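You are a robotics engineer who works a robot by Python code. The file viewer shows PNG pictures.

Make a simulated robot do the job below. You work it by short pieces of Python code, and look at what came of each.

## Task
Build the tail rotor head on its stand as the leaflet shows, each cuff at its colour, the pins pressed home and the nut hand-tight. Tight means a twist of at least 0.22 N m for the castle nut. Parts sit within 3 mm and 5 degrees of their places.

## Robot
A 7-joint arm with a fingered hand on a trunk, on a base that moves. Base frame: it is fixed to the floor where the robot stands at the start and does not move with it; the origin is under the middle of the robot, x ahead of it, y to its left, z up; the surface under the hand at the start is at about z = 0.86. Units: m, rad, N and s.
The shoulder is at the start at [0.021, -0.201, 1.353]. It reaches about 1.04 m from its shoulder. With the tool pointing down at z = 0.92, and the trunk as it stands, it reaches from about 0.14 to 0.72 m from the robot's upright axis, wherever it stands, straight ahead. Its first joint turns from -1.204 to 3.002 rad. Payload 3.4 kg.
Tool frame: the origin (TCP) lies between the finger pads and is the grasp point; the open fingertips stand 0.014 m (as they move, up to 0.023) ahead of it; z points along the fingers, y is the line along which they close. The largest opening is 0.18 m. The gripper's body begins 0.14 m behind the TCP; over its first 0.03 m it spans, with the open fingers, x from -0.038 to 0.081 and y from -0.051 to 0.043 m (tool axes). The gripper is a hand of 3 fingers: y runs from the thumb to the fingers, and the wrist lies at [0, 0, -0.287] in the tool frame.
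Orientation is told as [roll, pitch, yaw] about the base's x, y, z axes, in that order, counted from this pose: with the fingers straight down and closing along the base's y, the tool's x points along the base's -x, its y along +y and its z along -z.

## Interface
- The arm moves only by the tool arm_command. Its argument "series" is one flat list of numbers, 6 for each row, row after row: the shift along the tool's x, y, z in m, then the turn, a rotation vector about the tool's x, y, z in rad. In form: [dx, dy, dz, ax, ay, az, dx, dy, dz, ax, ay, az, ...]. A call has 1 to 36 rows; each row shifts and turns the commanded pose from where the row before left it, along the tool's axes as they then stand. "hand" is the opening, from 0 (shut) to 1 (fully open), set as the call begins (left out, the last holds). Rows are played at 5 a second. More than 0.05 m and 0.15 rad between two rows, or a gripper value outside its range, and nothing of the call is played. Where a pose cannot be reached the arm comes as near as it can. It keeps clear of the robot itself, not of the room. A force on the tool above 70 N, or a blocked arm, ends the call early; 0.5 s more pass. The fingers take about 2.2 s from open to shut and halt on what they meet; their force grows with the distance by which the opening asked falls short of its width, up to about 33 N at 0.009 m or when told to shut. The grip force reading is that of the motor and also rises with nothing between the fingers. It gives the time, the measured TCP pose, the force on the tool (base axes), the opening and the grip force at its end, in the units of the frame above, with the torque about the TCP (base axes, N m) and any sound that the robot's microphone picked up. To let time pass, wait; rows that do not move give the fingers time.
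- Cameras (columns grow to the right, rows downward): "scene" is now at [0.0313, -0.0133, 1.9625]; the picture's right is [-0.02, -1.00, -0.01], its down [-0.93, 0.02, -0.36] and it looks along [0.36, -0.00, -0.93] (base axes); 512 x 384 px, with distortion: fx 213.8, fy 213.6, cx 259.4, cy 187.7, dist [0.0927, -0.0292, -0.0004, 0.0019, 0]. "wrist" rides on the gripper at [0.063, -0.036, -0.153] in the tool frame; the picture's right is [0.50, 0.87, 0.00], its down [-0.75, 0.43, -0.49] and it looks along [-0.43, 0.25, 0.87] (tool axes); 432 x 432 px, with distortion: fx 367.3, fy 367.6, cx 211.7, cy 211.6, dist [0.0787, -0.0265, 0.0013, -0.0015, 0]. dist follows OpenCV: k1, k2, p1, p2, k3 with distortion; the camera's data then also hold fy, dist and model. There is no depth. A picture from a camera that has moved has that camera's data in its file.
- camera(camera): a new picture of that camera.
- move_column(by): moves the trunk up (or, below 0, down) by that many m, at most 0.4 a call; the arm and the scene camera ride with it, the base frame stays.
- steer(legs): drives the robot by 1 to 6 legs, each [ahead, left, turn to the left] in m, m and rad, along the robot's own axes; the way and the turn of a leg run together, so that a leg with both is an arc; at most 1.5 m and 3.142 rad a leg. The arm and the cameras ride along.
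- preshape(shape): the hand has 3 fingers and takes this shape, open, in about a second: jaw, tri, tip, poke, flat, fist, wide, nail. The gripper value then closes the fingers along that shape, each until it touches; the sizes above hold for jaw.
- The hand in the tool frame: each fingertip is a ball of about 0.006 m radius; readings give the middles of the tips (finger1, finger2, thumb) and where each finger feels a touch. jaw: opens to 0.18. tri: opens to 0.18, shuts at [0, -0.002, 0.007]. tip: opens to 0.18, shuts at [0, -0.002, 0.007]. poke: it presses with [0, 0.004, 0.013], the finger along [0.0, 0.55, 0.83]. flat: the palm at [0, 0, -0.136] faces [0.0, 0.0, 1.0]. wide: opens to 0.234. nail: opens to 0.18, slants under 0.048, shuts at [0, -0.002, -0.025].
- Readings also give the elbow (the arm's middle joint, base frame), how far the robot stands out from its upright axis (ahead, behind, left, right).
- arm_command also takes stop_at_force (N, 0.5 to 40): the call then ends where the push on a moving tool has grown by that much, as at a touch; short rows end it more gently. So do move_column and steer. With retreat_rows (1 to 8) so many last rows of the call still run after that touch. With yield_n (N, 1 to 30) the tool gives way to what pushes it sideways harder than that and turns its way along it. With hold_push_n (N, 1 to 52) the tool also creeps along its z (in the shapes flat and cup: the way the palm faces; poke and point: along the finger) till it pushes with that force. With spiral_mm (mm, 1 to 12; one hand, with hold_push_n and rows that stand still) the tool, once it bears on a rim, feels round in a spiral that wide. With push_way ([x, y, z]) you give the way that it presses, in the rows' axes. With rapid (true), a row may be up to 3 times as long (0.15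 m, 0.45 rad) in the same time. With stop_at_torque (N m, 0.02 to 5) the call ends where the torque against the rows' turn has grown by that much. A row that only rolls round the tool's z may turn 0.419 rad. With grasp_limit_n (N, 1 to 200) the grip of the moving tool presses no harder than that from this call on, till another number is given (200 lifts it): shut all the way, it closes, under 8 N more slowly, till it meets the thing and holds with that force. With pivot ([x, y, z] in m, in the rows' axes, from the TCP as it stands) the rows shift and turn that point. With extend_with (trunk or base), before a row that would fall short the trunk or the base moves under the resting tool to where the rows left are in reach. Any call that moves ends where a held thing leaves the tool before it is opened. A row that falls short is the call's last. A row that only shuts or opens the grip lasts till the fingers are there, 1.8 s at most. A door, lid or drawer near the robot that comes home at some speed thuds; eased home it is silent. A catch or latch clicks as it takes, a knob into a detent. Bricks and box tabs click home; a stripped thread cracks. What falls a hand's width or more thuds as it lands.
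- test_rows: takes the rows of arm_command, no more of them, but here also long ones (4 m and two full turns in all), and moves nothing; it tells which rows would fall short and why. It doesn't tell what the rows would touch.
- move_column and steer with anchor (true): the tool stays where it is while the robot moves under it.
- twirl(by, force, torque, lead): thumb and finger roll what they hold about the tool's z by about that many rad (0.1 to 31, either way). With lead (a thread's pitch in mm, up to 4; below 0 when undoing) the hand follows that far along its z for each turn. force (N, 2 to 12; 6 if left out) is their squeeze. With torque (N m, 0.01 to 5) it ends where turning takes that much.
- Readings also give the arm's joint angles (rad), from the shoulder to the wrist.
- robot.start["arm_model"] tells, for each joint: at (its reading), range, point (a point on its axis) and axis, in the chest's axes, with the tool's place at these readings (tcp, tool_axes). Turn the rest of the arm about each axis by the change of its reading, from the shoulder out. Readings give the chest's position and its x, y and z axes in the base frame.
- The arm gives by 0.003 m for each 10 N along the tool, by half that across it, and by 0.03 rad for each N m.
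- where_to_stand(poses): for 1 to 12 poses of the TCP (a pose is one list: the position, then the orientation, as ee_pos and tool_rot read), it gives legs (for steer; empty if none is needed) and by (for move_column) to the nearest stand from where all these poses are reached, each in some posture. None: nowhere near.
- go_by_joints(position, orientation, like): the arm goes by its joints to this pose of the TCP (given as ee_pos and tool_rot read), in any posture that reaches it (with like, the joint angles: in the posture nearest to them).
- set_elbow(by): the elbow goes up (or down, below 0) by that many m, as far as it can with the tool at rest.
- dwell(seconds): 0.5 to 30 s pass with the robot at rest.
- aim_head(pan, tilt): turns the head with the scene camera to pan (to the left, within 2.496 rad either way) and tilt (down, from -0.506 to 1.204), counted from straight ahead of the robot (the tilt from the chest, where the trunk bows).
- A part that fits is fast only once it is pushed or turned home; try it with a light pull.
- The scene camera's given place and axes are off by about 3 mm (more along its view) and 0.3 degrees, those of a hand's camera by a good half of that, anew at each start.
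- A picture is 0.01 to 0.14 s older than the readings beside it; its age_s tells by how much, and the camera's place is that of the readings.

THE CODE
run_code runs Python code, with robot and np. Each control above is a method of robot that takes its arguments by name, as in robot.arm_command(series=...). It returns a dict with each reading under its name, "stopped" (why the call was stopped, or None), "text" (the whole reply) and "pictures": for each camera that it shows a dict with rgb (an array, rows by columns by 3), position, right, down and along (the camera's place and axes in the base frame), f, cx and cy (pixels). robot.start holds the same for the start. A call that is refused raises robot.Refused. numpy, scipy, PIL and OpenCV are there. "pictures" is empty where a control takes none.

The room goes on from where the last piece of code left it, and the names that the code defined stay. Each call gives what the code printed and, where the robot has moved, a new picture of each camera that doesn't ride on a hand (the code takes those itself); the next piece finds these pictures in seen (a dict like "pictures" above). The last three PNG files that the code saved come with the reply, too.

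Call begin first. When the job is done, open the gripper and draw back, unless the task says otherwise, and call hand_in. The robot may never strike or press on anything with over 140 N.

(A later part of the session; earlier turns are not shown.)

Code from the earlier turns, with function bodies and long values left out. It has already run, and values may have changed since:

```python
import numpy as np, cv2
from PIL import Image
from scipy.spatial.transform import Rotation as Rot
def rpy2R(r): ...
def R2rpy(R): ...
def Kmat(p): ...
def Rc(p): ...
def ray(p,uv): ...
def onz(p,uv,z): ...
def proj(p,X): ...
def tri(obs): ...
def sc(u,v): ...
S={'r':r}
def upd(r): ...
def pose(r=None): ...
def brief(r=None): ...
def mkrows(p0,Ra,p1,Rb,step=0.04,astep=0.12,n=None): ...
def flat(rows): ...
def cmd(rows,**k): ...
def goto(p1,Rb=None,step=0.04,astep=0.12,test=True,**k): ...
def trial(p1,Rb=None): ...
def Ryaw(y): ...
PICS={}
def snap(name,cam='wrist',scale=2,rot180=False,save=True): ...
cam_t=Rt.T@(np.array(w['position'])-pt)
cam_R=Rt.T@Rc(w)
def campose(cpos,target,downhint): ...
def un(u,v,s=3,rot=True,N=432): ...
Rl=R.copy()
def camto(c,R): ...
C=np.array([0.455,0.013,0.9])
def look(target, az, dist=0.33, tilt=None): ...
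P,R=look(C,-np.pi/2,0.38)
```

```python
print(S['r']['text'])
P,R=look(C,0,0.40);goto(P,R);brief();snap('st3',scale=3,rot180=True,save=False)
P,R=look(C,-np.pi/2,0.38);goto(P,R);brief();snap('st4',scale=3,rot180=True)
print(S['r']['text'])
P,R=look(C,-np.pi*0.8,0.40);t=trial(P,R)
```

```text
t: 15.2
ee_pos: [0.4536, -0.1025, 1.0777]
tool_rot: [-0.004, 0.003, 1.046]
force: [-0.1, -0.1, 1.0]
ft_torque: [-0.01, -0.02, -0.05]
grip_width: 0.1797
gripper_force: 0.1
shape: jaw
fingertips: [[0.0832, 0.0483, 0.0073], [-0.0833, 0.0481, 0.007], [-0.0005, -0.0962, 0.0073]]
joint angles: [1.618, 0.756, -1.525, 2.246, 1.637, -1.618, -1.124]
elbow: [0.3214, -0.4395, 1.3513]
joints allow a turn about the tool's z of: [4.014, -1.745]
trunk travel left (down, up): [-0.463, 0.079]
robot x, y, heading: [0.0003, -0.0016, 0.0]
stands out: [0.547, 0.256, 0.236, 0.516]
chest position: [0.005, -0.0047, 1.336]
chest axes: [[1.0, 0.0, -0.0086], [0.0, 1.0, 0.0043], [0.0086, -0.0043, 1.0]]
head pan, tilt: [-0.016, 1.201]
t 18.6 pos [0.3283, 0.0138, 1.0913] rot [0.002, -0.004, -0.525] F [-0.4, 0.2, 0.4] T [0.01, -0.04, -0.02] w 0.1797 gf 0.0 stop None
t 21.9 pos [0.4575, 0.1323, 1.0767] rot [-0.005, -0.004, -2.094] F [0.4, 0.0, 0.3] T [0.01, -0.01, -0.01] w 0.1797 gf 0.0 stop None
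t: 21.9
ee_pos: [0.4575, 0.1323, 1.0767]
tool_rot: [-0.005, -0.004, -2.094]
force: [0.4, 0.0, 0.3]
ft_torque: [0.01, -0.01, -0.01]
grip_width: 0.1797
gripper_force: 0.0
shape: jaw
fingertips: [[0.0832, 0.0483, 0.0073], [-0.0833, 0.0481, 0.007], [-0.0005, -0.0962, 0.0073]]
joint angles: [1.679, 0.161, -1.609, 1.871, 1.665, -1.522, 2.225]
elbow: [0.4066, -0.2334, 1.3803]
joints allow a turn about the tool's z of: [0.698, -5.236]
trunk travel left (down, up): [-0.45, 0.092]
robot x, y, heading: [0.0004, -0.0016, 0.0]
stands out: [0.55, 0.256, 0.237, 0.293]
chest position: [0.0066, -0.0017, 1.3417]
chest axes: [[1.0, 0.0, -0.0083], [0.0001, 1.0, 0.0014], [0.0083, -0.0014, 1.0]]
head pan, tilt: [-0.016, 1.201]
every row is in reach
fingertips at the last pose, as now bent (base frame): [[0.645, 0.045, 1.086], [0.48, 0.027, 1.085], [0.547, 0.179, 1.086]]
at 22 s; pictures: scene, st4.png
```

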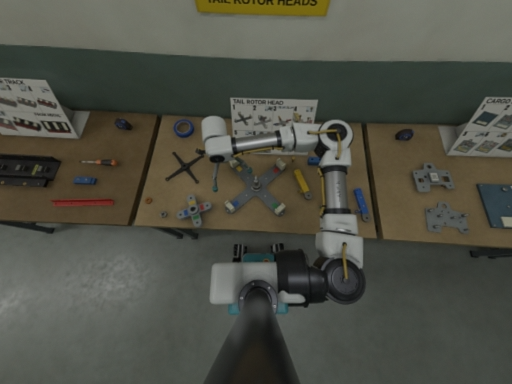

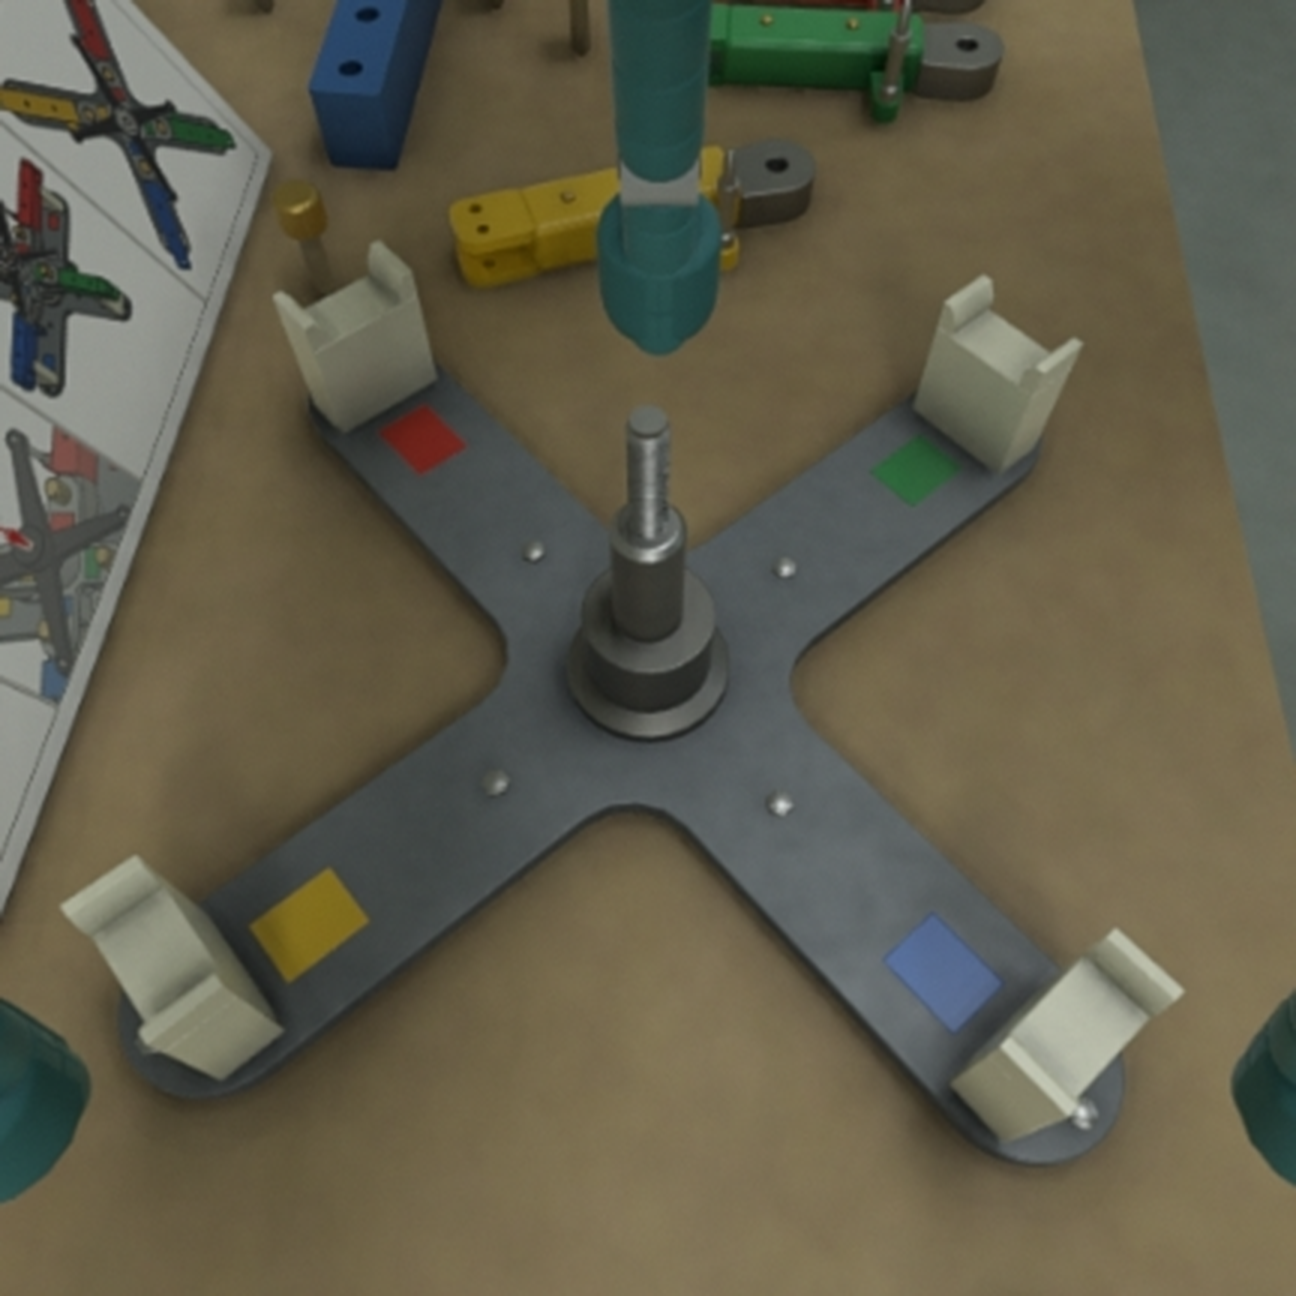

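```python
def blob(p,uv,rad=22):
    im=p['rgb'].astype(float);u,v=int(round(uv[0])),int(round(uv[1]))
    c=im[v-2:v+3,u-2:u+3].reshape(-1,3).mean(0)
    ch=im-im.mean(2,keepdims=True);cc=c-c.mean()
    sub=ch[max(v-rad,0):v+rad+1,max(u-rad,0):u+rad+1]
    bg=np.array([-6,0,6.])
    a=((sub-bg)@(cc-bg))/((cc-bg)@(cc-bg))
    m=(a>0.6).astype(np.uint8);n,lab=cv2.connectedComponents(m);l=lab[v-max(v-rad,0),u-max(u-rad,0)]
    mm=cv2.dilate((lab==l).astype(np.uint8),np.ones((3,3),np.uint8),iterations=2)
    wt=np.clip((a-0.2)/0.6,0,1)*mm
    yy,xx=np.mgrid[:a.shape[0],:a.shape[1]]
    return np.array([(wt*xx).sum()/wt.sum()+max(u-rad,0),(wt*yy).sum()/wt.sum()+max(v-rad,0)])
man={'st0':dict(Y=(452,530),R=(937,561),G=(973,1080),B=(352,1032),top=(688,563)),
'st1':dict(Y=(429,335),R=(1000,374),G=(958,948),B=(387,905),top=(708,625)),
'st2':dict(Y=(944,502),R=(986,1027),G=(337,982),B=(442,475),top=(684,478)),
'st4':dict(Y=(309,924),R=(423,438),G=(916,469),B=(942,972),top=(648,421))}
OBS={}
for k,d in man.items():
    for n,uv in d.items():
        a=np.array(un(*uv)); b=blob(PICS[k],a) if n!='top' else a
        print(k,n,b-a); OBS.setdefault(n,[]).append((k,b))
for n,o in OBS.items():
    X,res=tri([(PICS[k],uv) for k,uv in o]);print(n,X,res)
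    if n!='top': o.append(('st3',blob(PICS['st3'],proj(PICS['st3'],X)[0])))
for k in ['st0','st1','st2','st3','st4']:
    q=PICS[k];pt,Rt=q['pose'];print(Rt.T@(np.array(q['position'])-pt),Rot.from_matrix(cam_R.T@Rt.T@Rc(q)).as_rotvec())
```

```text
st0 Y [-0.0099 -0.3824]
st0 R [0.1915 0.3052]
st0 G [0.1185 0.8617]
st0 B [0.5809 0.4295]
st0 top [0. 0.]
st1 Y [0.1181 0.0247]
st1 R [ 0.2666 -0.2052]
st1 G [0.2248 0.6806]
st1 B [0.0255 0.5146]
st1 top [0. 0.]
st2 Y [ 0.4234 -0.0326]
st2 R [ 0.5714 -0.0325]
st2 G [-0.265   0.3777]
st2 B [ 0.2783 -0.2281]
st2 top [0. 0.]
st4 Y [-0.03    0.0066]
st4 R [ 0.129 -0.454]
st4 G [ 0.4716 -0.4921]
st4 B [-0.0402  0.1357]
st4 top [0. 0.]
Y [0.5695 0.1018 0.8691] [[0.1, 0.1], [-1.2, -0.7], [-0.6, 0.6], [-0.2, -0.7]]
R [ 0.5553 -0.1035  0.869 ] [[0.2, 0.2], [-0.9, -0.9], [-0.0, 0.4], [0.5, -0.4]]
G [ 0.3502 -0.0893  0.868 ] [[0.6, 0.0], [-0.7, -0.6], [-0.1, 0.1], [0.4, -0.1]]
B [0.3642 0.1163 0.8682] [[0.1, -0.0], [-1.0, -0.4], [-0.5, 0.4], [-0.1, -0.5]]
top [0.4599 0.006  1.0051] [[0.7, -0.2], [-1.1, -1.0], [-0.0, 0.3], [1.0, -0.1]]
[ 0.0623 -0.035  -0.1541] [0.0019 0.0012 0.0029]
[ 0.0642 -0.0335 -0.1539] [ 0.     -0.0008  0.0003]
[ 0.0625 -0.0357 -0.1528] [0.0022 0.0015 0.0019]
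[ 0.0625 -0.0344 -0.1529] [0.0006 0.0003 0.0017]
[ 0.0622 -0.0371 -0.1524] [0.0023 0.0014 0.0007]
at 22 s; pictures: none, as the robot has not moved
```

```python
from scipy.optimize import least_squares
def corr(p,x):
    q=dict(p);R=Rc(p);q['position']=np.array(p['position'])+R@x[:3];R2=R@Rot.from_rotvec(x[3:6]).as_matrix()
    q['right'],q['down'],q['along']=R2.T;return q
names=list(OBS)
X0=np.concatenate([tri([(PICS[k],uv) for k,uv in OBS[n]])[0] for n in names])
def f(x):
    res=[];Q={k:corr(PICS[k],x[:6]) for k in ['st0','st1','st2','st3','st4']}
    for i,n in enumerate(names):
        for k,uv in OBS[n]: res+=list(proj(Q[k],x[6+3*i:9+3*i])[0]-uv)
    return np.array(res+list(x[:3]/0.002*0.3)+list(x[3:6]/0.003*0.3))
s=least_squares(f,np.r_[np.zeros(6),X0],x_scale=0.001);print(s.x[:6]);print(s.x[6:].reshape(-1,3));print(np.round(s.fun,1))
```

```text
[ 0.0007 -0.0015  0.0005 -0.0019 -0.0025  0.001 ]
[[ 0.5696  0.1017  0.8681]
 [ 0.5553 -0.104   0.8676]
 [ 0.3501 -0.0892  0.8673]
 [ 0.3643  0.1164  0.8674]
 [ 0.4596  0.006   1.0035]]
[ 0.4  0.2 -1.  -0.1 -0.2  0.7  0.  -0.4 -0.3 -0.3  0.4  0.2 -0.6 -0.4  0.1  0.4  0.8 -0.3 -0.6 -0.5  0.6  0.4 -0.5  0.1  0.2  0.4  0.8  0.1 -0.5 -0.9  0.4
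  0.3 -0.6  0.2 -0.2  0.6  0.1  0.  -0.2 -0.7  0.8 -0.3 -1.1 -0.   0.4  0.4  0.7 -0.2  0.1 -0.2  0.1 -0.2 -0.3  0.1]
at 22 s; pictures: none, as the robot has not moved
```

```python
HE=s.x[:6].copy()
def G(k): return corr(PICS[k],HE)
ST=np.array([0.4598,0.0062]); AZ=dict(R=np.radians(-49.03));AZ['Y']=AZ['R']+np.pi/2;AZ['B']=AZ['R']+np.pi;AZ['G']=AZ['R']-np.pi/2
H=np.array([0.33,0.33,0.89])
P,R=look(H,0,0.30);print(P);P[2]=max(P[2],1.06);t=trial(P,R)
for nm,X in dict(hub=[0.33,0.33,0.9],spider=[0.59,0.41,0.88],washer=[0.397,0.577,0.87],nut=[0.32,0.49,0.87]).items():
    for yaw in [-1.5,0,1.5]:
        t=robot.where_to_stand(poses=[X+[0,0,yaw]]);print(nm,yaw,t['text'])
```

```text
[0.253  0.3317 0.9961]
every row is in reach
fingertips at the last pose, as now bent (base frame): [[0.204, 0.412, 1.051], [0.348, 0.329, 1.052], [0.204, 0.246, 1.051]]
hub -1.5 legs: [[0.0, 0.075, 0.0]]
by: 0.0
hub 0 legs: [[0.0, 0.075, 0.0]]
by: 0.0
hub 1.5 legs: [[0.075, 0.0, 0.0]]
by: 0.0
spider -1.5 legs: [[0.15, 0.225, 0.0]]
by: 0.0
spider 0 legs: [[0.15, 0.225, 0.0]]
by: 0.0
spider 1.5 legs: [[0.15, 0.225, 0.0]]
by: 0.0
washer -1.5 legs: [[0.075, 0.3, 0.0]]
by: 0.0
washer 0 legs: [[0.075, 0.3, 0.0]]
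by: 0.0
washer 1.5 legs: [[0.075, 0.3, 0.0]]
by: 0.0
nut -1.5 legs: [[0.0, 0.225, 0.0]]
by: 0.0
nut 0 legs: [[0.0, 0.225, 0.0]]
by: 0.0
nut 1.5 legs: [[0.0, 0.225, 0.0]]
by: 0.0
at 22 s; pictures: scene
```

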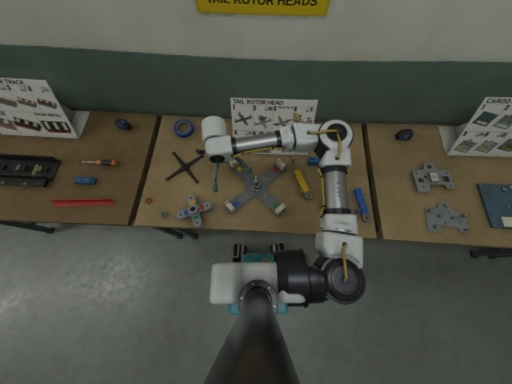

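```python
goto([0.42,0.05,1.12],Ryaw(-1.3));brief()
r=upd(robot.steer(legs=[[0,0.25,0]]));print(r['text'])
```

```text
t 23.9 pos [0.4189, 0.046, 1.1199] rot [0.006, -0.005, -1.301] F [-0.2, 0.2, 0.5] T [0.02, 0.0, -0.03] w 0.1797 gf 0.0 stop None
t: 26.6
ee_pos: [0.4171, 0.31, 1.1196]
tool_rot: [0.005, -0.009, -1.3]
force: [0.0, 0.1, 0.0]
ft_torque: [0.02, -0.03, 0.0]
grip_width: 0.1797
gripper_force: 0.0
shape: jaw
fingertips: [[0.0832, 0.0483, 0.0073], [-0.0833, 0.0481, 0.007], [-0.0005, -0.0962, 0.0073]]
joint angles: [1.698, 0.393, -1.527, 2.159, 1.707, -1.587, 1.497]
elbow: [0.3834, -0.0634, 1.3976]
trunk travel left (down, up): [-0.457, 0.085]
robot x, y, heading: [-0.0011, 0.2523, 0.002]
stands out: [0.496, 0.268, 0.258, 0.373]
chest position: [0.005, 0.2627, 1.3501]
chest axes: [[1.0, -0.0016, -0.0067], [0.0016, 1.0, -0.0057], [0.0067, 0.0057, 1.0]]
head pan, tilt: [-0.016, 1.201]
at 27 s; pictures: scene
```

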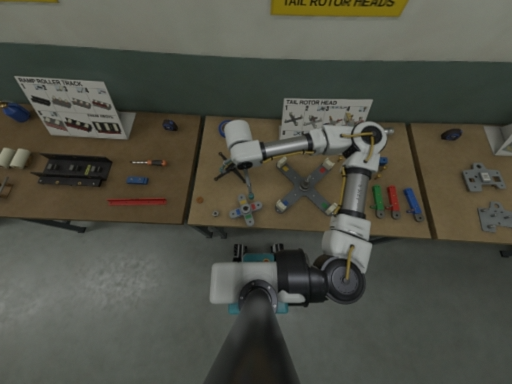

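```python
def reach(P,R):
    p0,Ra=pose();t=robot.test_rows(series=flat(mkrows(p0,Ra,P,R,0.08,0.25)))
    ok='every row is in reach' in t['text']
    if not ok: print(t['text'])
    return ok
def view(name,P,R,save=True,scale=3):
    if reach(P,R):
        goto(P,R);robot.dwell(seconds=0.5);snap(name,scale=scale,rot180=True,save=save);brief();return True
H=np.array([0.325,0.33,0.89])
view('h0',*look(H,-np.pi/2,0.28))
view('h1',*campose(H+[0,0,0.27],H,[1,0,0]))
view('h2',*look(H,np.pi/2,0.28))
```

```text
t 29.6 pos [0.3291, 0.3919, 0.978] rot [-0.007, 0.009, -2.093] F [-0.8, 0.2, 0.4] T [0.02, 0.0, -0.03] w 0.1797 gf 0.1 stop None
t 34.3 pos [0.3096, 0.3286, 0.9921] rot [-0.276, 0.44, -0.587] F [-0.3, 0.8, 0.7] T [0.0, 0.01, 0.02] w 0.1797 gf 0.0 stop None
t 38.1 pos [0.32, 0.2631, 0.9774] rot [-0.002, 0.005, 1.049] F [0.9, 0.1, -0.3] T [0.01, 0.0, -0.01] w 0.1797 gf 0.1 stop None
at 39 s; pictures: scene, h0.png, h1.png, h2.png
```

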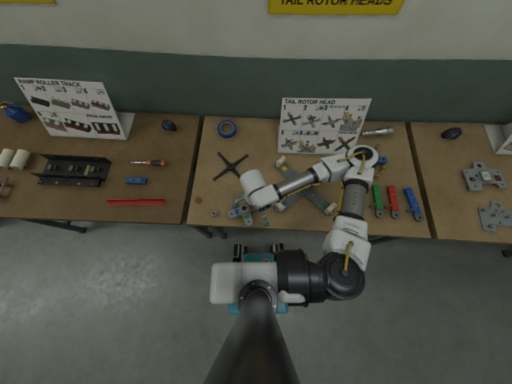

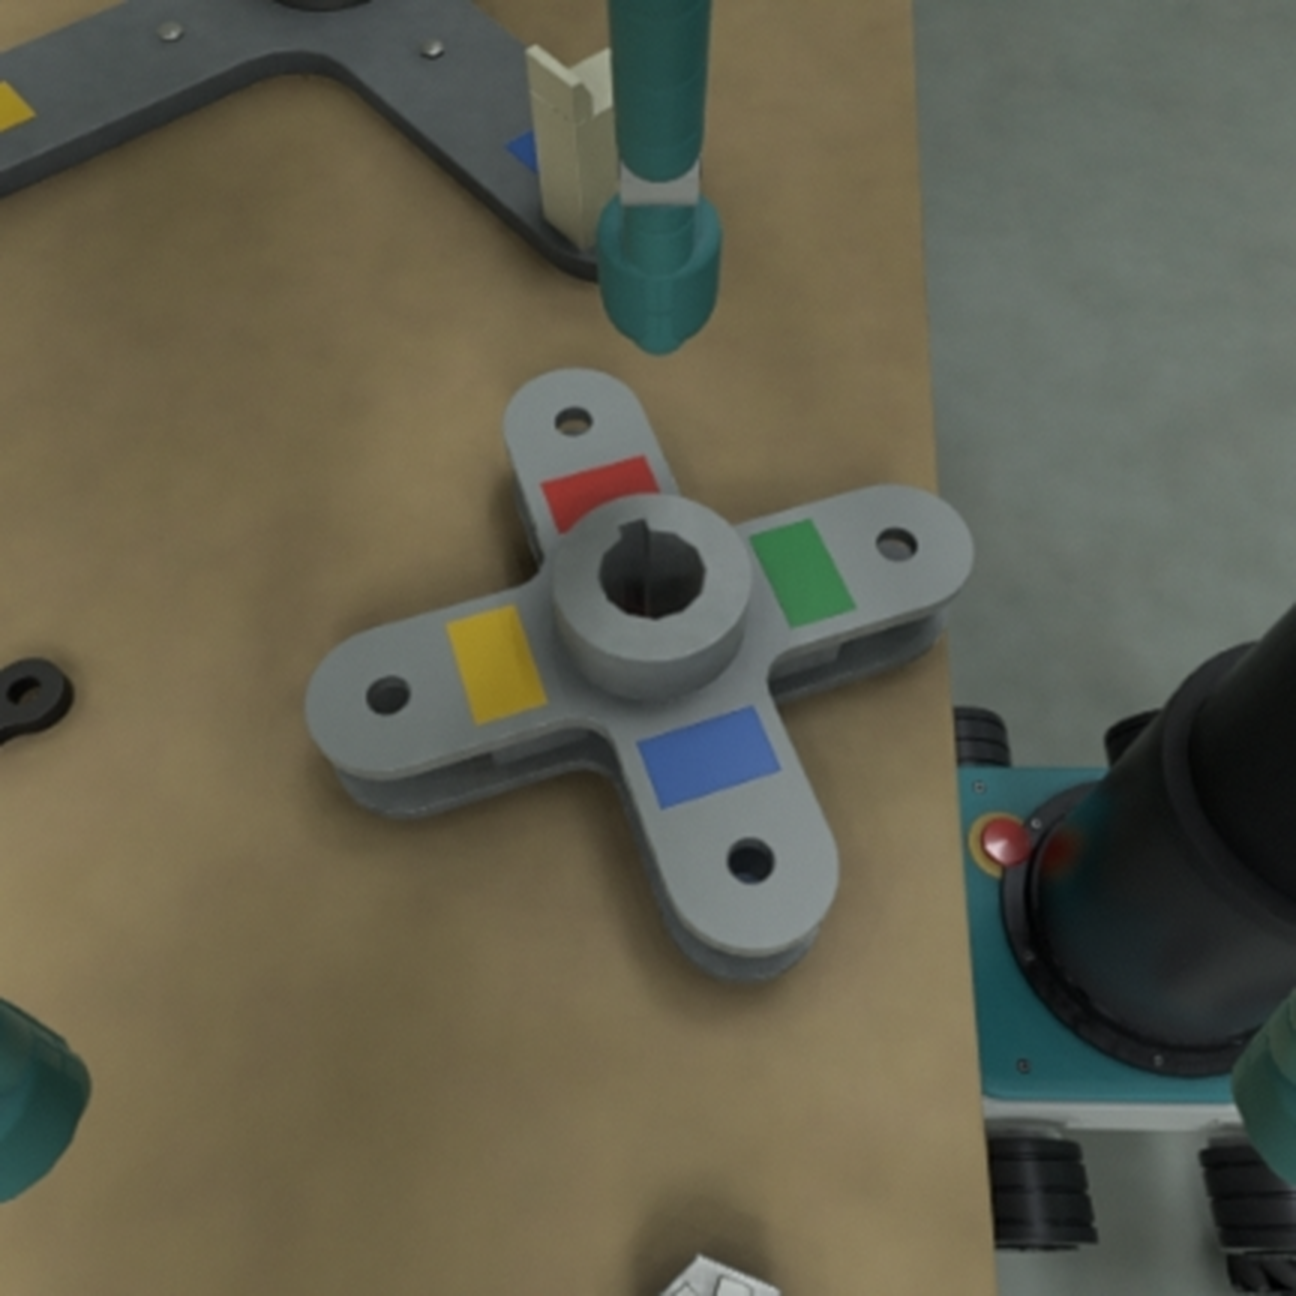

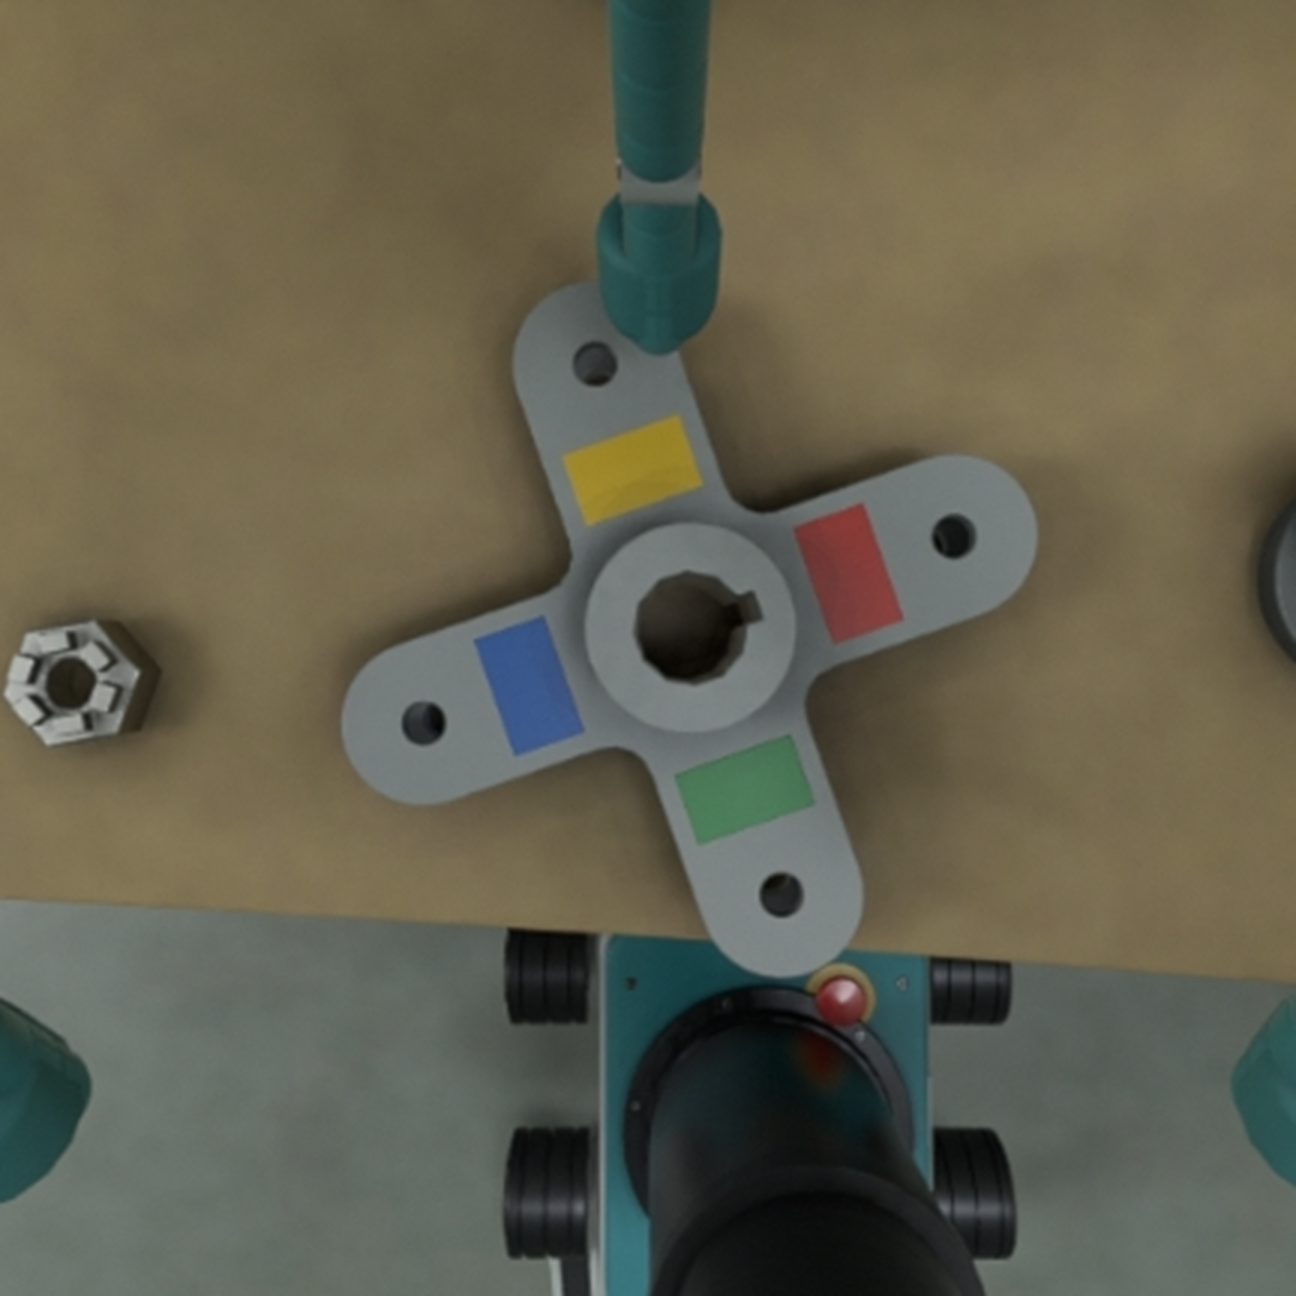

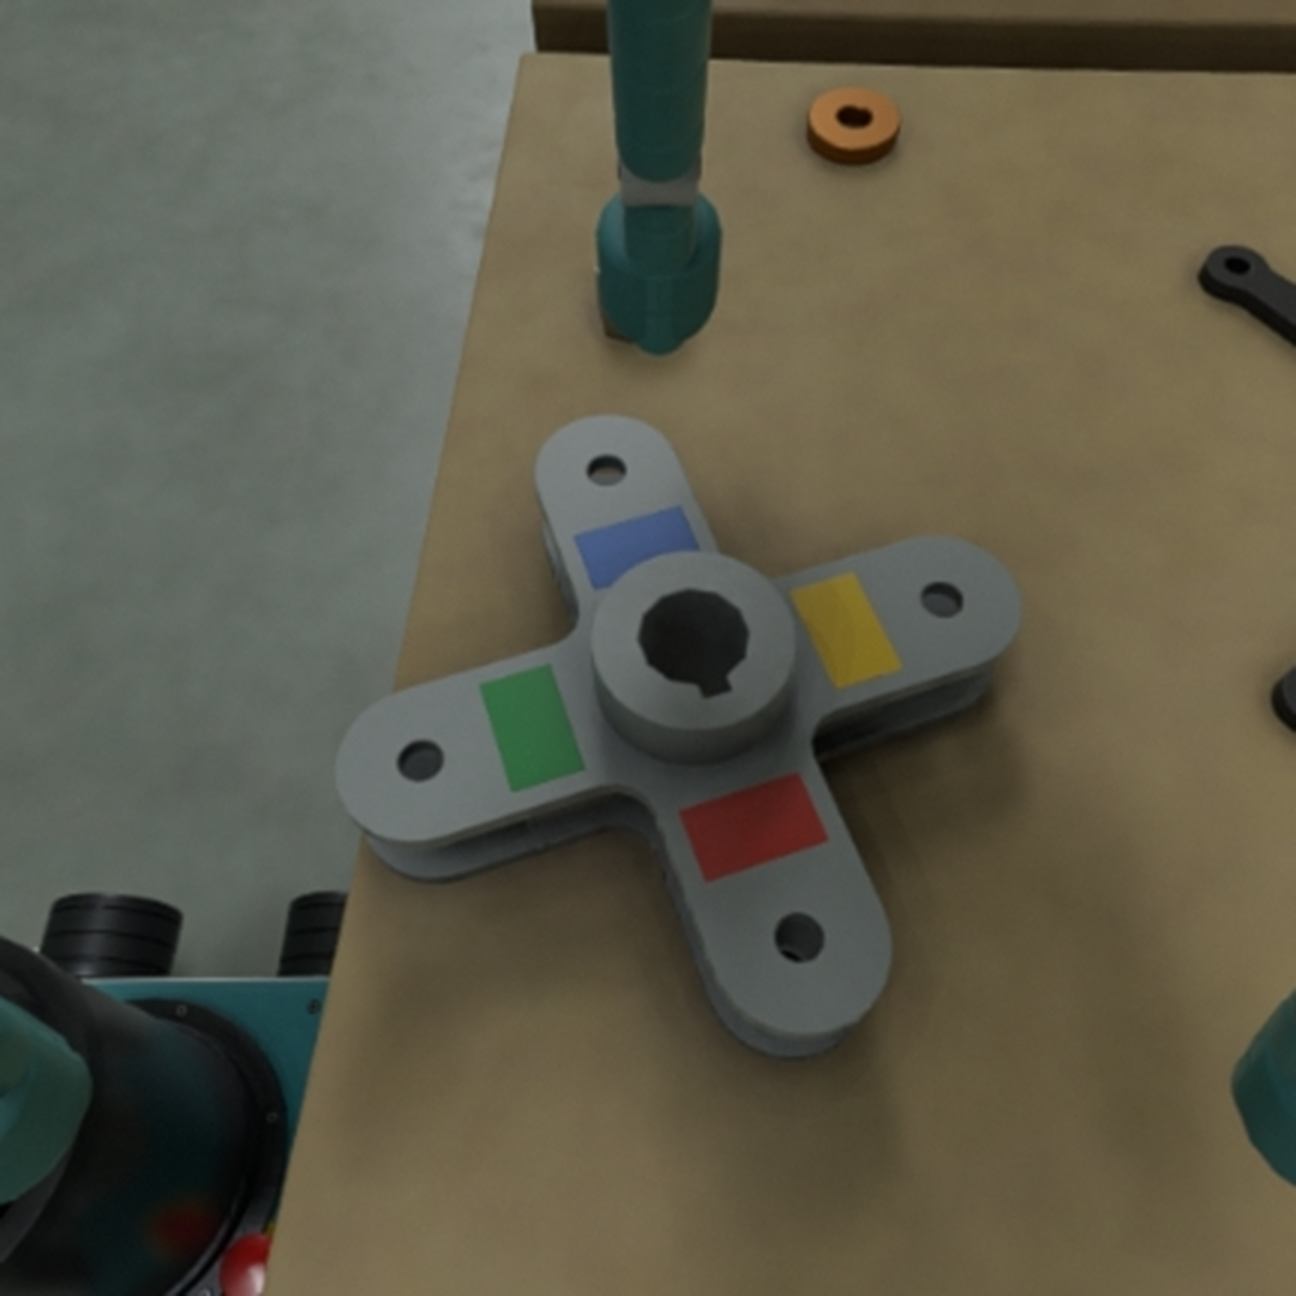

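```python
def T3(**kw):
    return tri([(G(k),un(*uv)) for k,uv in kw.items()])
hp={}
hp['R']=T3(h0=(573.5,421),h1=(953.5,536),h2=(799.5,937))
hp['Y']=T3(h0=(388,695),h1=(594.5,364),h2=(942,599))
hp['B']=T3(h0=(750.5,861),h1=(423.5,723),h2=(606.5,469.5))
hp['G']=T3(h0=(896.5,544),h1=(781,894),h2=(420.5,760.5))
hp['boss']=T3(h0=(652,573),h1=(691,627.5),h2=(693.5,637))
for k,v in hp.items(): print(k,v)
hc=np.mean([hp[k][0] for k in 'RYBG'],0);print(hc)
for k in 'RYBG': d=hp[k][0]-hc;print(k,np.hypot(*d[:2]),np.degrees(np.arctan2(d[1],d[0])))
def dist(k,a,b,z): return np.linalg.norm(onz(G(k),un(*a),z)-onz(G(k),un(*b),z))
zb=hp['boss'][0][2]
print('boss d',dist('h1',(586,627),(796,627),zb),'bore',dist('h1',(635,627),(747,630),zb),'key w',dist('h1',(753,592),(762,618),zb),'key r',dist('h1',(691,627.5),(758,605),zb),'hole',dist('h1',(402,723),(445,723),hc[2]))
print('arm len',dist('h1',(346,750),(1034,510),hc[2]),'arm w',dist('h1',(927,459),(980,613),hc[2]))
def polar(X): 
    d=X[:2]-ST;return np.hypot(*d),np.degrees(np.arctan2(d[1],d[0])),X[2]
def local(X,c):
    d=X[:2]-ST;a=AZ[c];return np.array([d@[np.cos(a),np.sin(a)],d@[-np.sin(a),np.cos(a)],X[2]])
for c,o in [('Y',dict(st0=(411,346),st1=(349,113),st2=(1013,308),st4=(63,907))),('Y',dict(st0=(311,399),st1=(233,215),st2=(1113,377),st4=(136,857))),('Y',dict(st0=(311,399),st1=(233,215),st2=(1013,308),st4=(136,857))),('Y',dict(st0=(411,346),st1=(349,113),st2=(1113,377),st4=(63,907))),('Y',dict(st0=(372,520),st1=(334,323),st2=(943,432))),('Y',dict(st0=(466,466),st1=(434,241),st2=(1027,501)))]:
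    X,res=T3(**o);print(local(X,c),res)
def crop(k,c,h=50,s=8,name=None,pts=None,rot=True):
    # c: centre in 3x rotated coords
    im=Image.fromarray(PICS[k]['rgb']).rotate(180)
    x,y=int(c[0]/3),int(c[1]/3)
    return im.crop((x-h,y-h,x+h,y+h)).resize((2*h*s,2*h*s),Image.BICUBIC)
a=Image.new('RGB',(1600,1000))
a.paste(crop('st2',(680,620),62,8),(0,0));a.paste(crop('st4',(160,960),38,8),(1000,0));a.save('a.png')
```

```text
R (array([0.3522, 0.257 , 0.8894]), [[-0.8, -0.2], [-0.3, 1.0], [0.1, 0.1]])
Y (array([0.3944, 0.3442, 0.8894]), [[-1.0, -0.2], [-0.1, 1.0], [-0.0, 0.1]])
B (array([0.3073, 0.3863, 0.8895]), [[-1.1, -0.0], [-0.0, 0.9], [-0.1, -0.0]])
G (array([0.2651, 0.2991, 0.8892]), [[-0.9, -0.2], [-0.4, 0.8], [-0.2, 0.2]])
boss (array([0.3297, 0.3214, 0.9091]), [[-1.0, -0.2], [-0.3, 1.0], [-0.1, 0.2]])
[0.3297 0.3216 0.8894]
R 0.06846817449261705 -70.83425628733937
Y 0.06845978356616374 19.229715205465887
B 0.06849094469720664 109.14764678600034
G 0.06848144567840683 -160.75125692232265
boss d 0.047581240810660466 bore 0.02539912801302354 key w 0.0062298281939963205 key r 0.01600501345637875 hole 0.010418022914528934
arm len 0.17678971090885065 arm w 0.03955124463077082
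[ 0.1713 -0.0073  0.9539] [[7.8, 2.9], [7.3, -13.6], [-19.1, -2.8], [-16.6, 11.1]]
[0.1774 0.0028 0.9399] [[-17.8, 10.0], [-23.0, 10.7], [22.5, 18.0], [1.2, -26.0]]
[0.1647 0.016  0.9594] [[-9.8, 10.6], [-13.4, -0.9], [1.3, 10.4], [-13.0, -20.5]]
[ 0.1903 -0.0235  0.9254] [[0.5, 0.2], [-1.7, -0.6], [-0.2, 0.6], [0.1, -0.7]]
[0.1704 0.0234 0.8703] [[0.4, -0.1], [-0.6, 0.2], [0.1, 0.1]]
[ 0.1679 -0.0234  0.8713] [[1.0, -0.1], [-1.4, -0.1], [-0.2, 0.2]]
at 39 s; pictures: a.png
```

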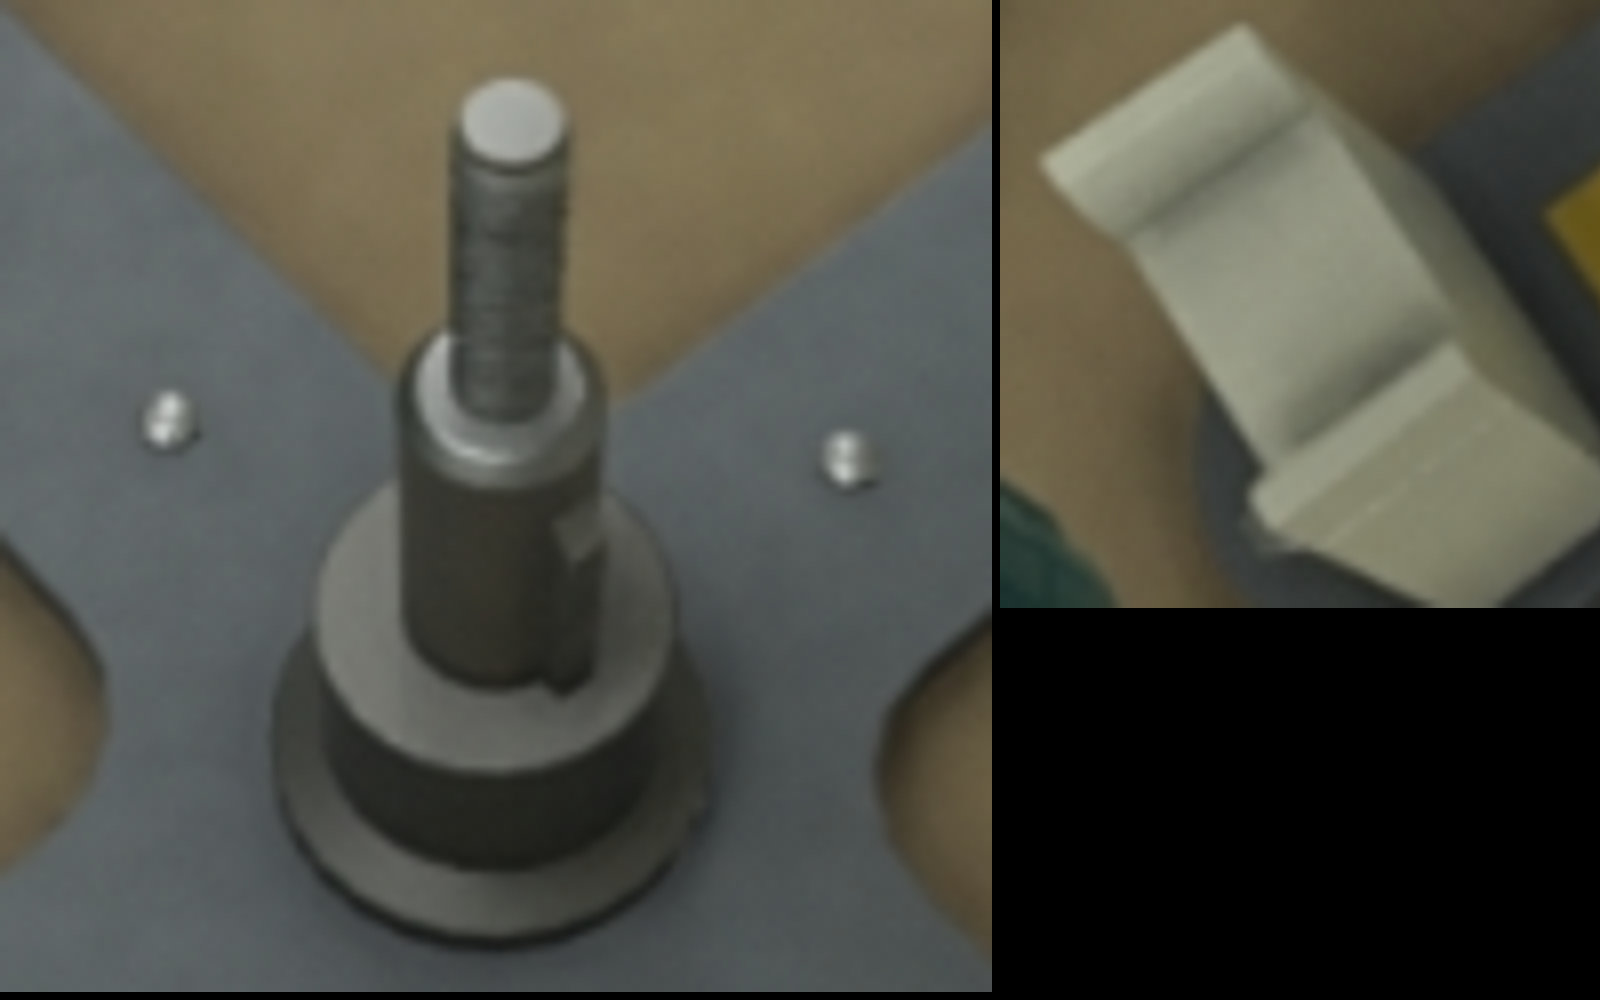

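```python
def onaxis(k,uv,xy):
    q=G(k);d=ray(q,uv);o=np.array(q['position']);t=(np.array(xy)-o[:2])@d[:2]/(d[:2]@d[:2]);return o+t*d
def cr(c,h,s,uv): # crop coords -> original pixel
    x,y=int(c[0]/3)-h,int(c[1]/3)-h
    return (431-(x+(uv[0]+.5)/s-.5),431-(y+(uv[1]+.5)/s-.5))
for nm,c_,a_,b_ in [('top',(513,120),(452,140),(571,140)),('cyl',(502,385),(397,395),(606,400)),('sh',(495,618),(315,615),(677,620)),('fl',(492,750),(272,745),(712,755))]:
    X=onaxis('st2',cr((680,620),62,8,c_),ST);q=G('st2')
    print(nm,X,np.linalg.norm(onz(q,cr((680,620),62,8,a_),X[2])-onz(q,cr((680,620),62,8,b_),X[2])))
kx=ST+0.0135*np.array([np.cos(AZ['R']),np.sin(AZ['R'])]);print('key',onaxis('st2',cr((680,620),62,8,(580,530)),kx))
goto([0.33,0.30,1.05],Ryaw(0))
ims=[]
for sh in ['jaw','tip','nail']:
    upd(robot.preshape(shape=sh))
    for h in [0.27,0.1]:
        r=cmd([[0]*6]*3,hand=h);r=upd(robot.dwell(seconds=1));print(sh,h,r['grip_width'],r['fingertips'],r['gripper_force']);ims.append(snap('tmp',save=False)['rgb'][::-1,::-1])
Image.fromarray(np.vstack([np.hstack(ims[0::2]),np.hstack(ims[1::2])])).save('a.png')
```

```text
top [0.4599 0.0062 1.0033] 0.011501533636882461
cyl [0.4598 0.0062 0.9571] 0.02313049313769917
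sh [0.4599 0.0062 0.904 ] 0.04588415702916995
fl [0.4602 0.0062 0.8666] 0.060643085669863206
key [ 0.4688 -0.004   0.9428]
jaw 0.27 0.0477 [[0.0258, 0.0151, 0.0066], [-0.0273, 0.0146, 0.0077], [-0.0005, -0.0301, 0.007]] 0.0
jaw 0.1 0.0168 [[0.0133, 0.007, 0.0079], [-0.0138, 0.0081, 0.0079], [-0.0002, -0.0151, 0.0073]] 0.2
tip 0.27 0.0484 [[0.0266, 0.0148, 0.0066], [-0.0268, 0.0153, 0.009], [0.0004, -0.0308, 0.0073]] 0.0
tip 0.1 0.0184 [[0.013, 0.0082, 0.0074], [-0.0134, 0.0082, 0.0072], [0.0, -0.0154, 0.0069]] 0.1
nail 0.27 0.0487 [[0.0257, 0.0151, -0.023], [-0.0257, 0.0153, -0.024], [0.0003, -0.0296, -0.0236]] 0.1
nail 0.1 0.0172 [[0.0128, 0.0073, -0.024], [-0.0125, 0.0083, -0.0247], [0.0002, -0.0145, -0.0247]] 0.0
at 62 s; pictures: scene, a.png
```

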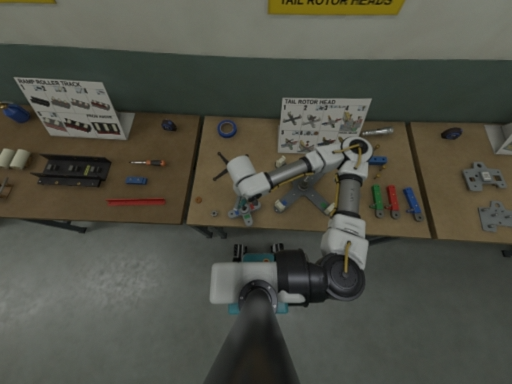

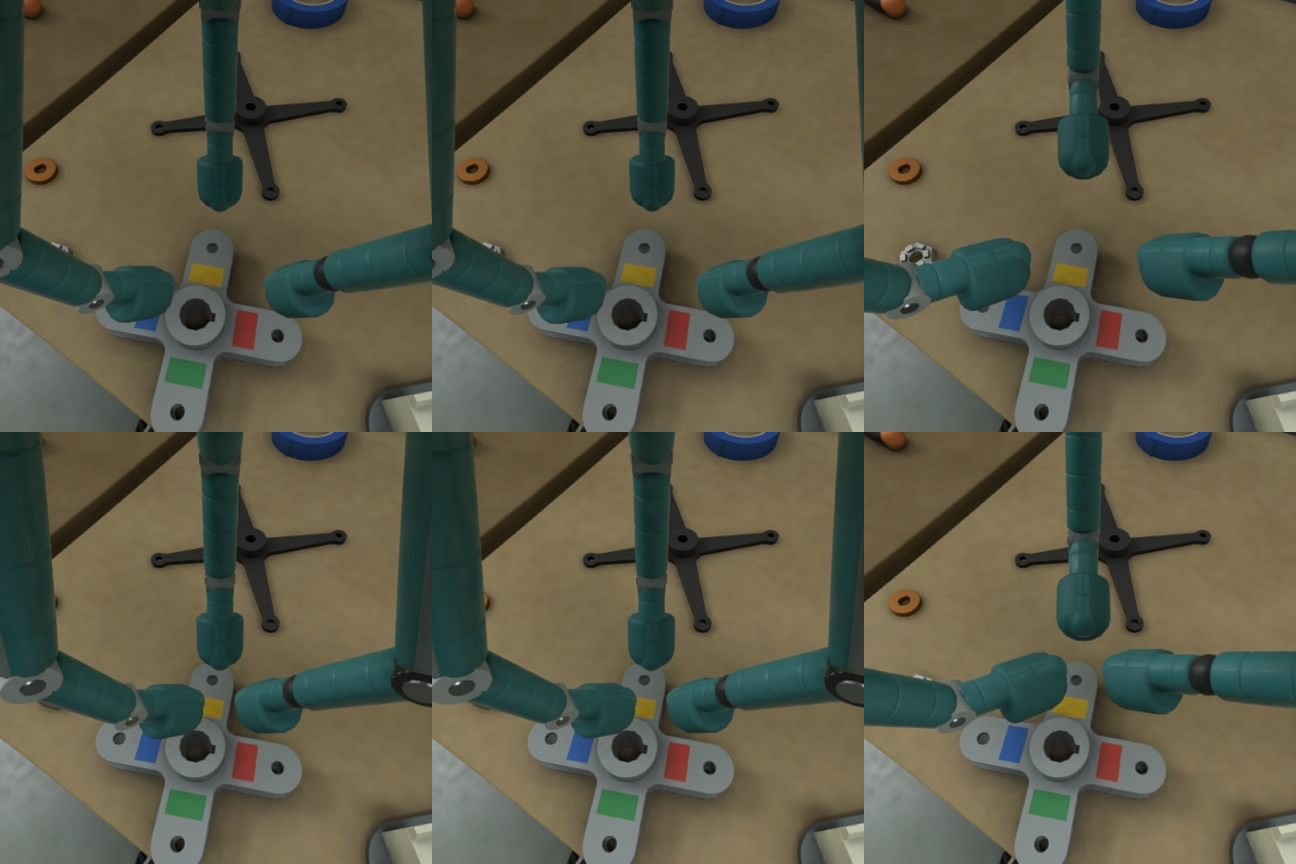

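```python
upd(robot.preshape(shape='jaw'))
def hand(h,n=3,**k): return cmd([[0]*6]*n,hand=h,**k)
def rel(d=(0,0,0),yaw=0,n=None,step=0.04,astep=0.12,rv=None,**k):
    p0,Ra=pose();Rb=Rot.from_rotvec(rv if rv is not None else [0,0,yaw]).as_matrix()@Ra
    return cmd(mkrows(p0,Ra,p0+np.array(d),Rb,step,astep,n),**k)
CT=np.array([0.0628,-0.0352,-0.1531]); CR=cam_R@Rot.from_rotvec([0.0013,0.0004,0.002]).as_matrix()
def campose2tool(q):
    R=Rc(q)@CR.T;return np.array(q['position'])-R@CT,R
def overlay(k,pts,name,scale=3,lines=(),q=None,box=None):
    q=q or G(k);im=Image.fromarray(PICS[k]['rgb']).rotate(180).resize((432*scale,432*scale),Image.LANCZOS);a=np.array(im)
    def tf(X): return ((431-proj(q,X))+.5)*scale-.5
    for X in pts:
        u=tf(X)[0];cv2.drawMarker(a,(int(round(u[0])),int(round(u[1]))),(255,0,255),cv2.MARKER_CROSS,9,1)
    for Ln in lines:
        cv2.polylines(a,[np.round(tf(Ln)*16).astype(np.int32)],False,(255,255,0),1,cv2.LINE_AA,4)
    im=Image.fromarray(a)
    if box: im=im.crop(box)
    im.save(name)
def circ(c,r,n=40):
    t=np.linspace(0,2*np.pi,n);return np.array(c)+np.c_[r*np.cos(t),r*np.sin(t),0*t]
hand(0.42)
goto([hc[0],hc[1],0.95],Ryaw(0));robot.dwell(seconds=0.5);q=snap('h3',save=False);brief();print(campose2tool(q)[0],R2rpy(campose2tool(q)[1]))
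overlay('h3',[hp[k][0] for k in hp],'a.png',lines=[circ(hp['boss'][0],0.0238)])
```

```text
t 66.3 pos [0.3289, 0.3228, 0.9485] rot [-0.002, -0.004, 0.004] F [-0.5, -0.3, -0.4] T [0.0, 0.0, 0.01] w 0.0754 gf 0.0 stop None
[0.3305 0.3219 0.9506] [-0.001   0.0003  0.003 ]
at 67 s; pictures: scene, a.png
```

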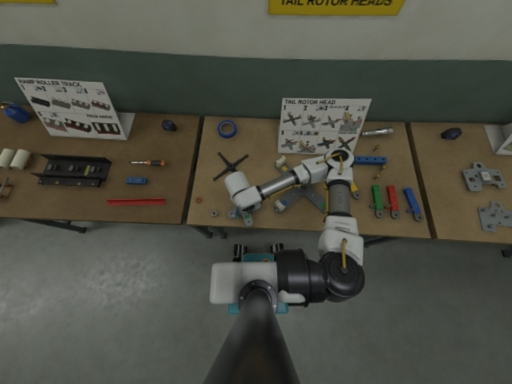

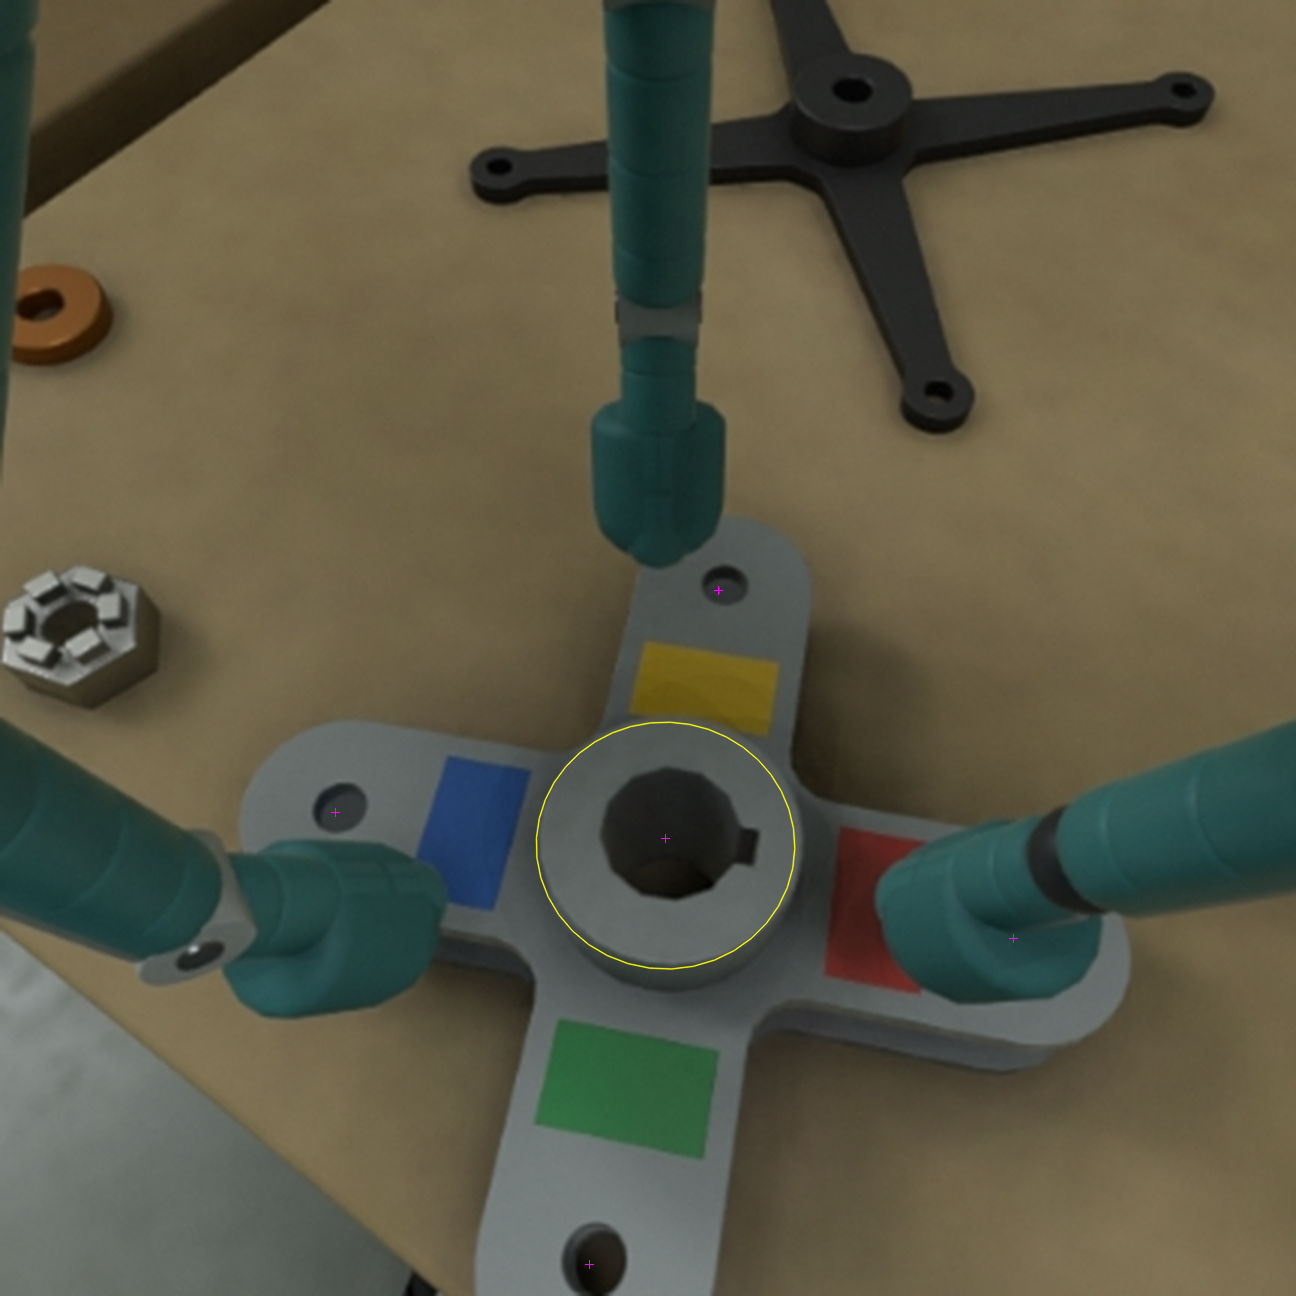

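```python
r=rel([0.0005,0,-0.0445],n=5,stop_at_force=5);brief()
r=hand(0.0,n=8,grasp_limit_n=25);print(r['text'])
snap('h4',scale=2,rot180=True)
```

```text
t 69.0 pos [0.3288, 0.3209, 0.9059] rot [-0.002, -0.002, 0.004] F [0.3, -0.8, 3.3] T [-0.12, -0.04, -0.05] w 0.0755 gf 0.0 stop None
t: 71.2
ee_pos: [0.3291, 0.3214, 0.9061]
tool_rot: [0.004, 0.001, 0.004]
force: [-0.2, -2.0, 4.3]
mean force: [0.17, -0.55, 4.34]
ft_torque: [0.18, 0.11, 0.03]
grip_width: 0.0467
gripper_force: 24.9
shape: jaw
fingertips: [[0.0286, 0.0159, 0.0066], [-0.024, 0.0131, 0.0053], [-0.0003, -0.0265, 0.0061]]
touch: [[0.0273, 0.0198, 0.014], [-0.0215, 0.0114, 0.0069], [-0.0005, -0.0233, 0.0063]]
joint angles: [1.276, 0.325, -1.81, 2.248, 1.14, -1.497, 0.396]
elbow: [0.3759, -0.0389, 1.2347]
joints allow a turn about the tool's z of: [2.793, -3.665]
trunk travel left (down, up): [-0.457, 0.085]
robot x, y, heading: [0.001, 0.256, -0.001]
stands out: [0.461, 0.269, 0.257, 0.372]
chest position: [0.0051, 0.2509, 1.3516]
chest axes: [[1.0, -0.0016, -0.0063], [0.0016, 1.0, 0.003], [0.0063, -0.003, 1.0]]
head pan, tilt: [-0.016, 1.201]
at 71 s; pictures: scene, h4.png
```

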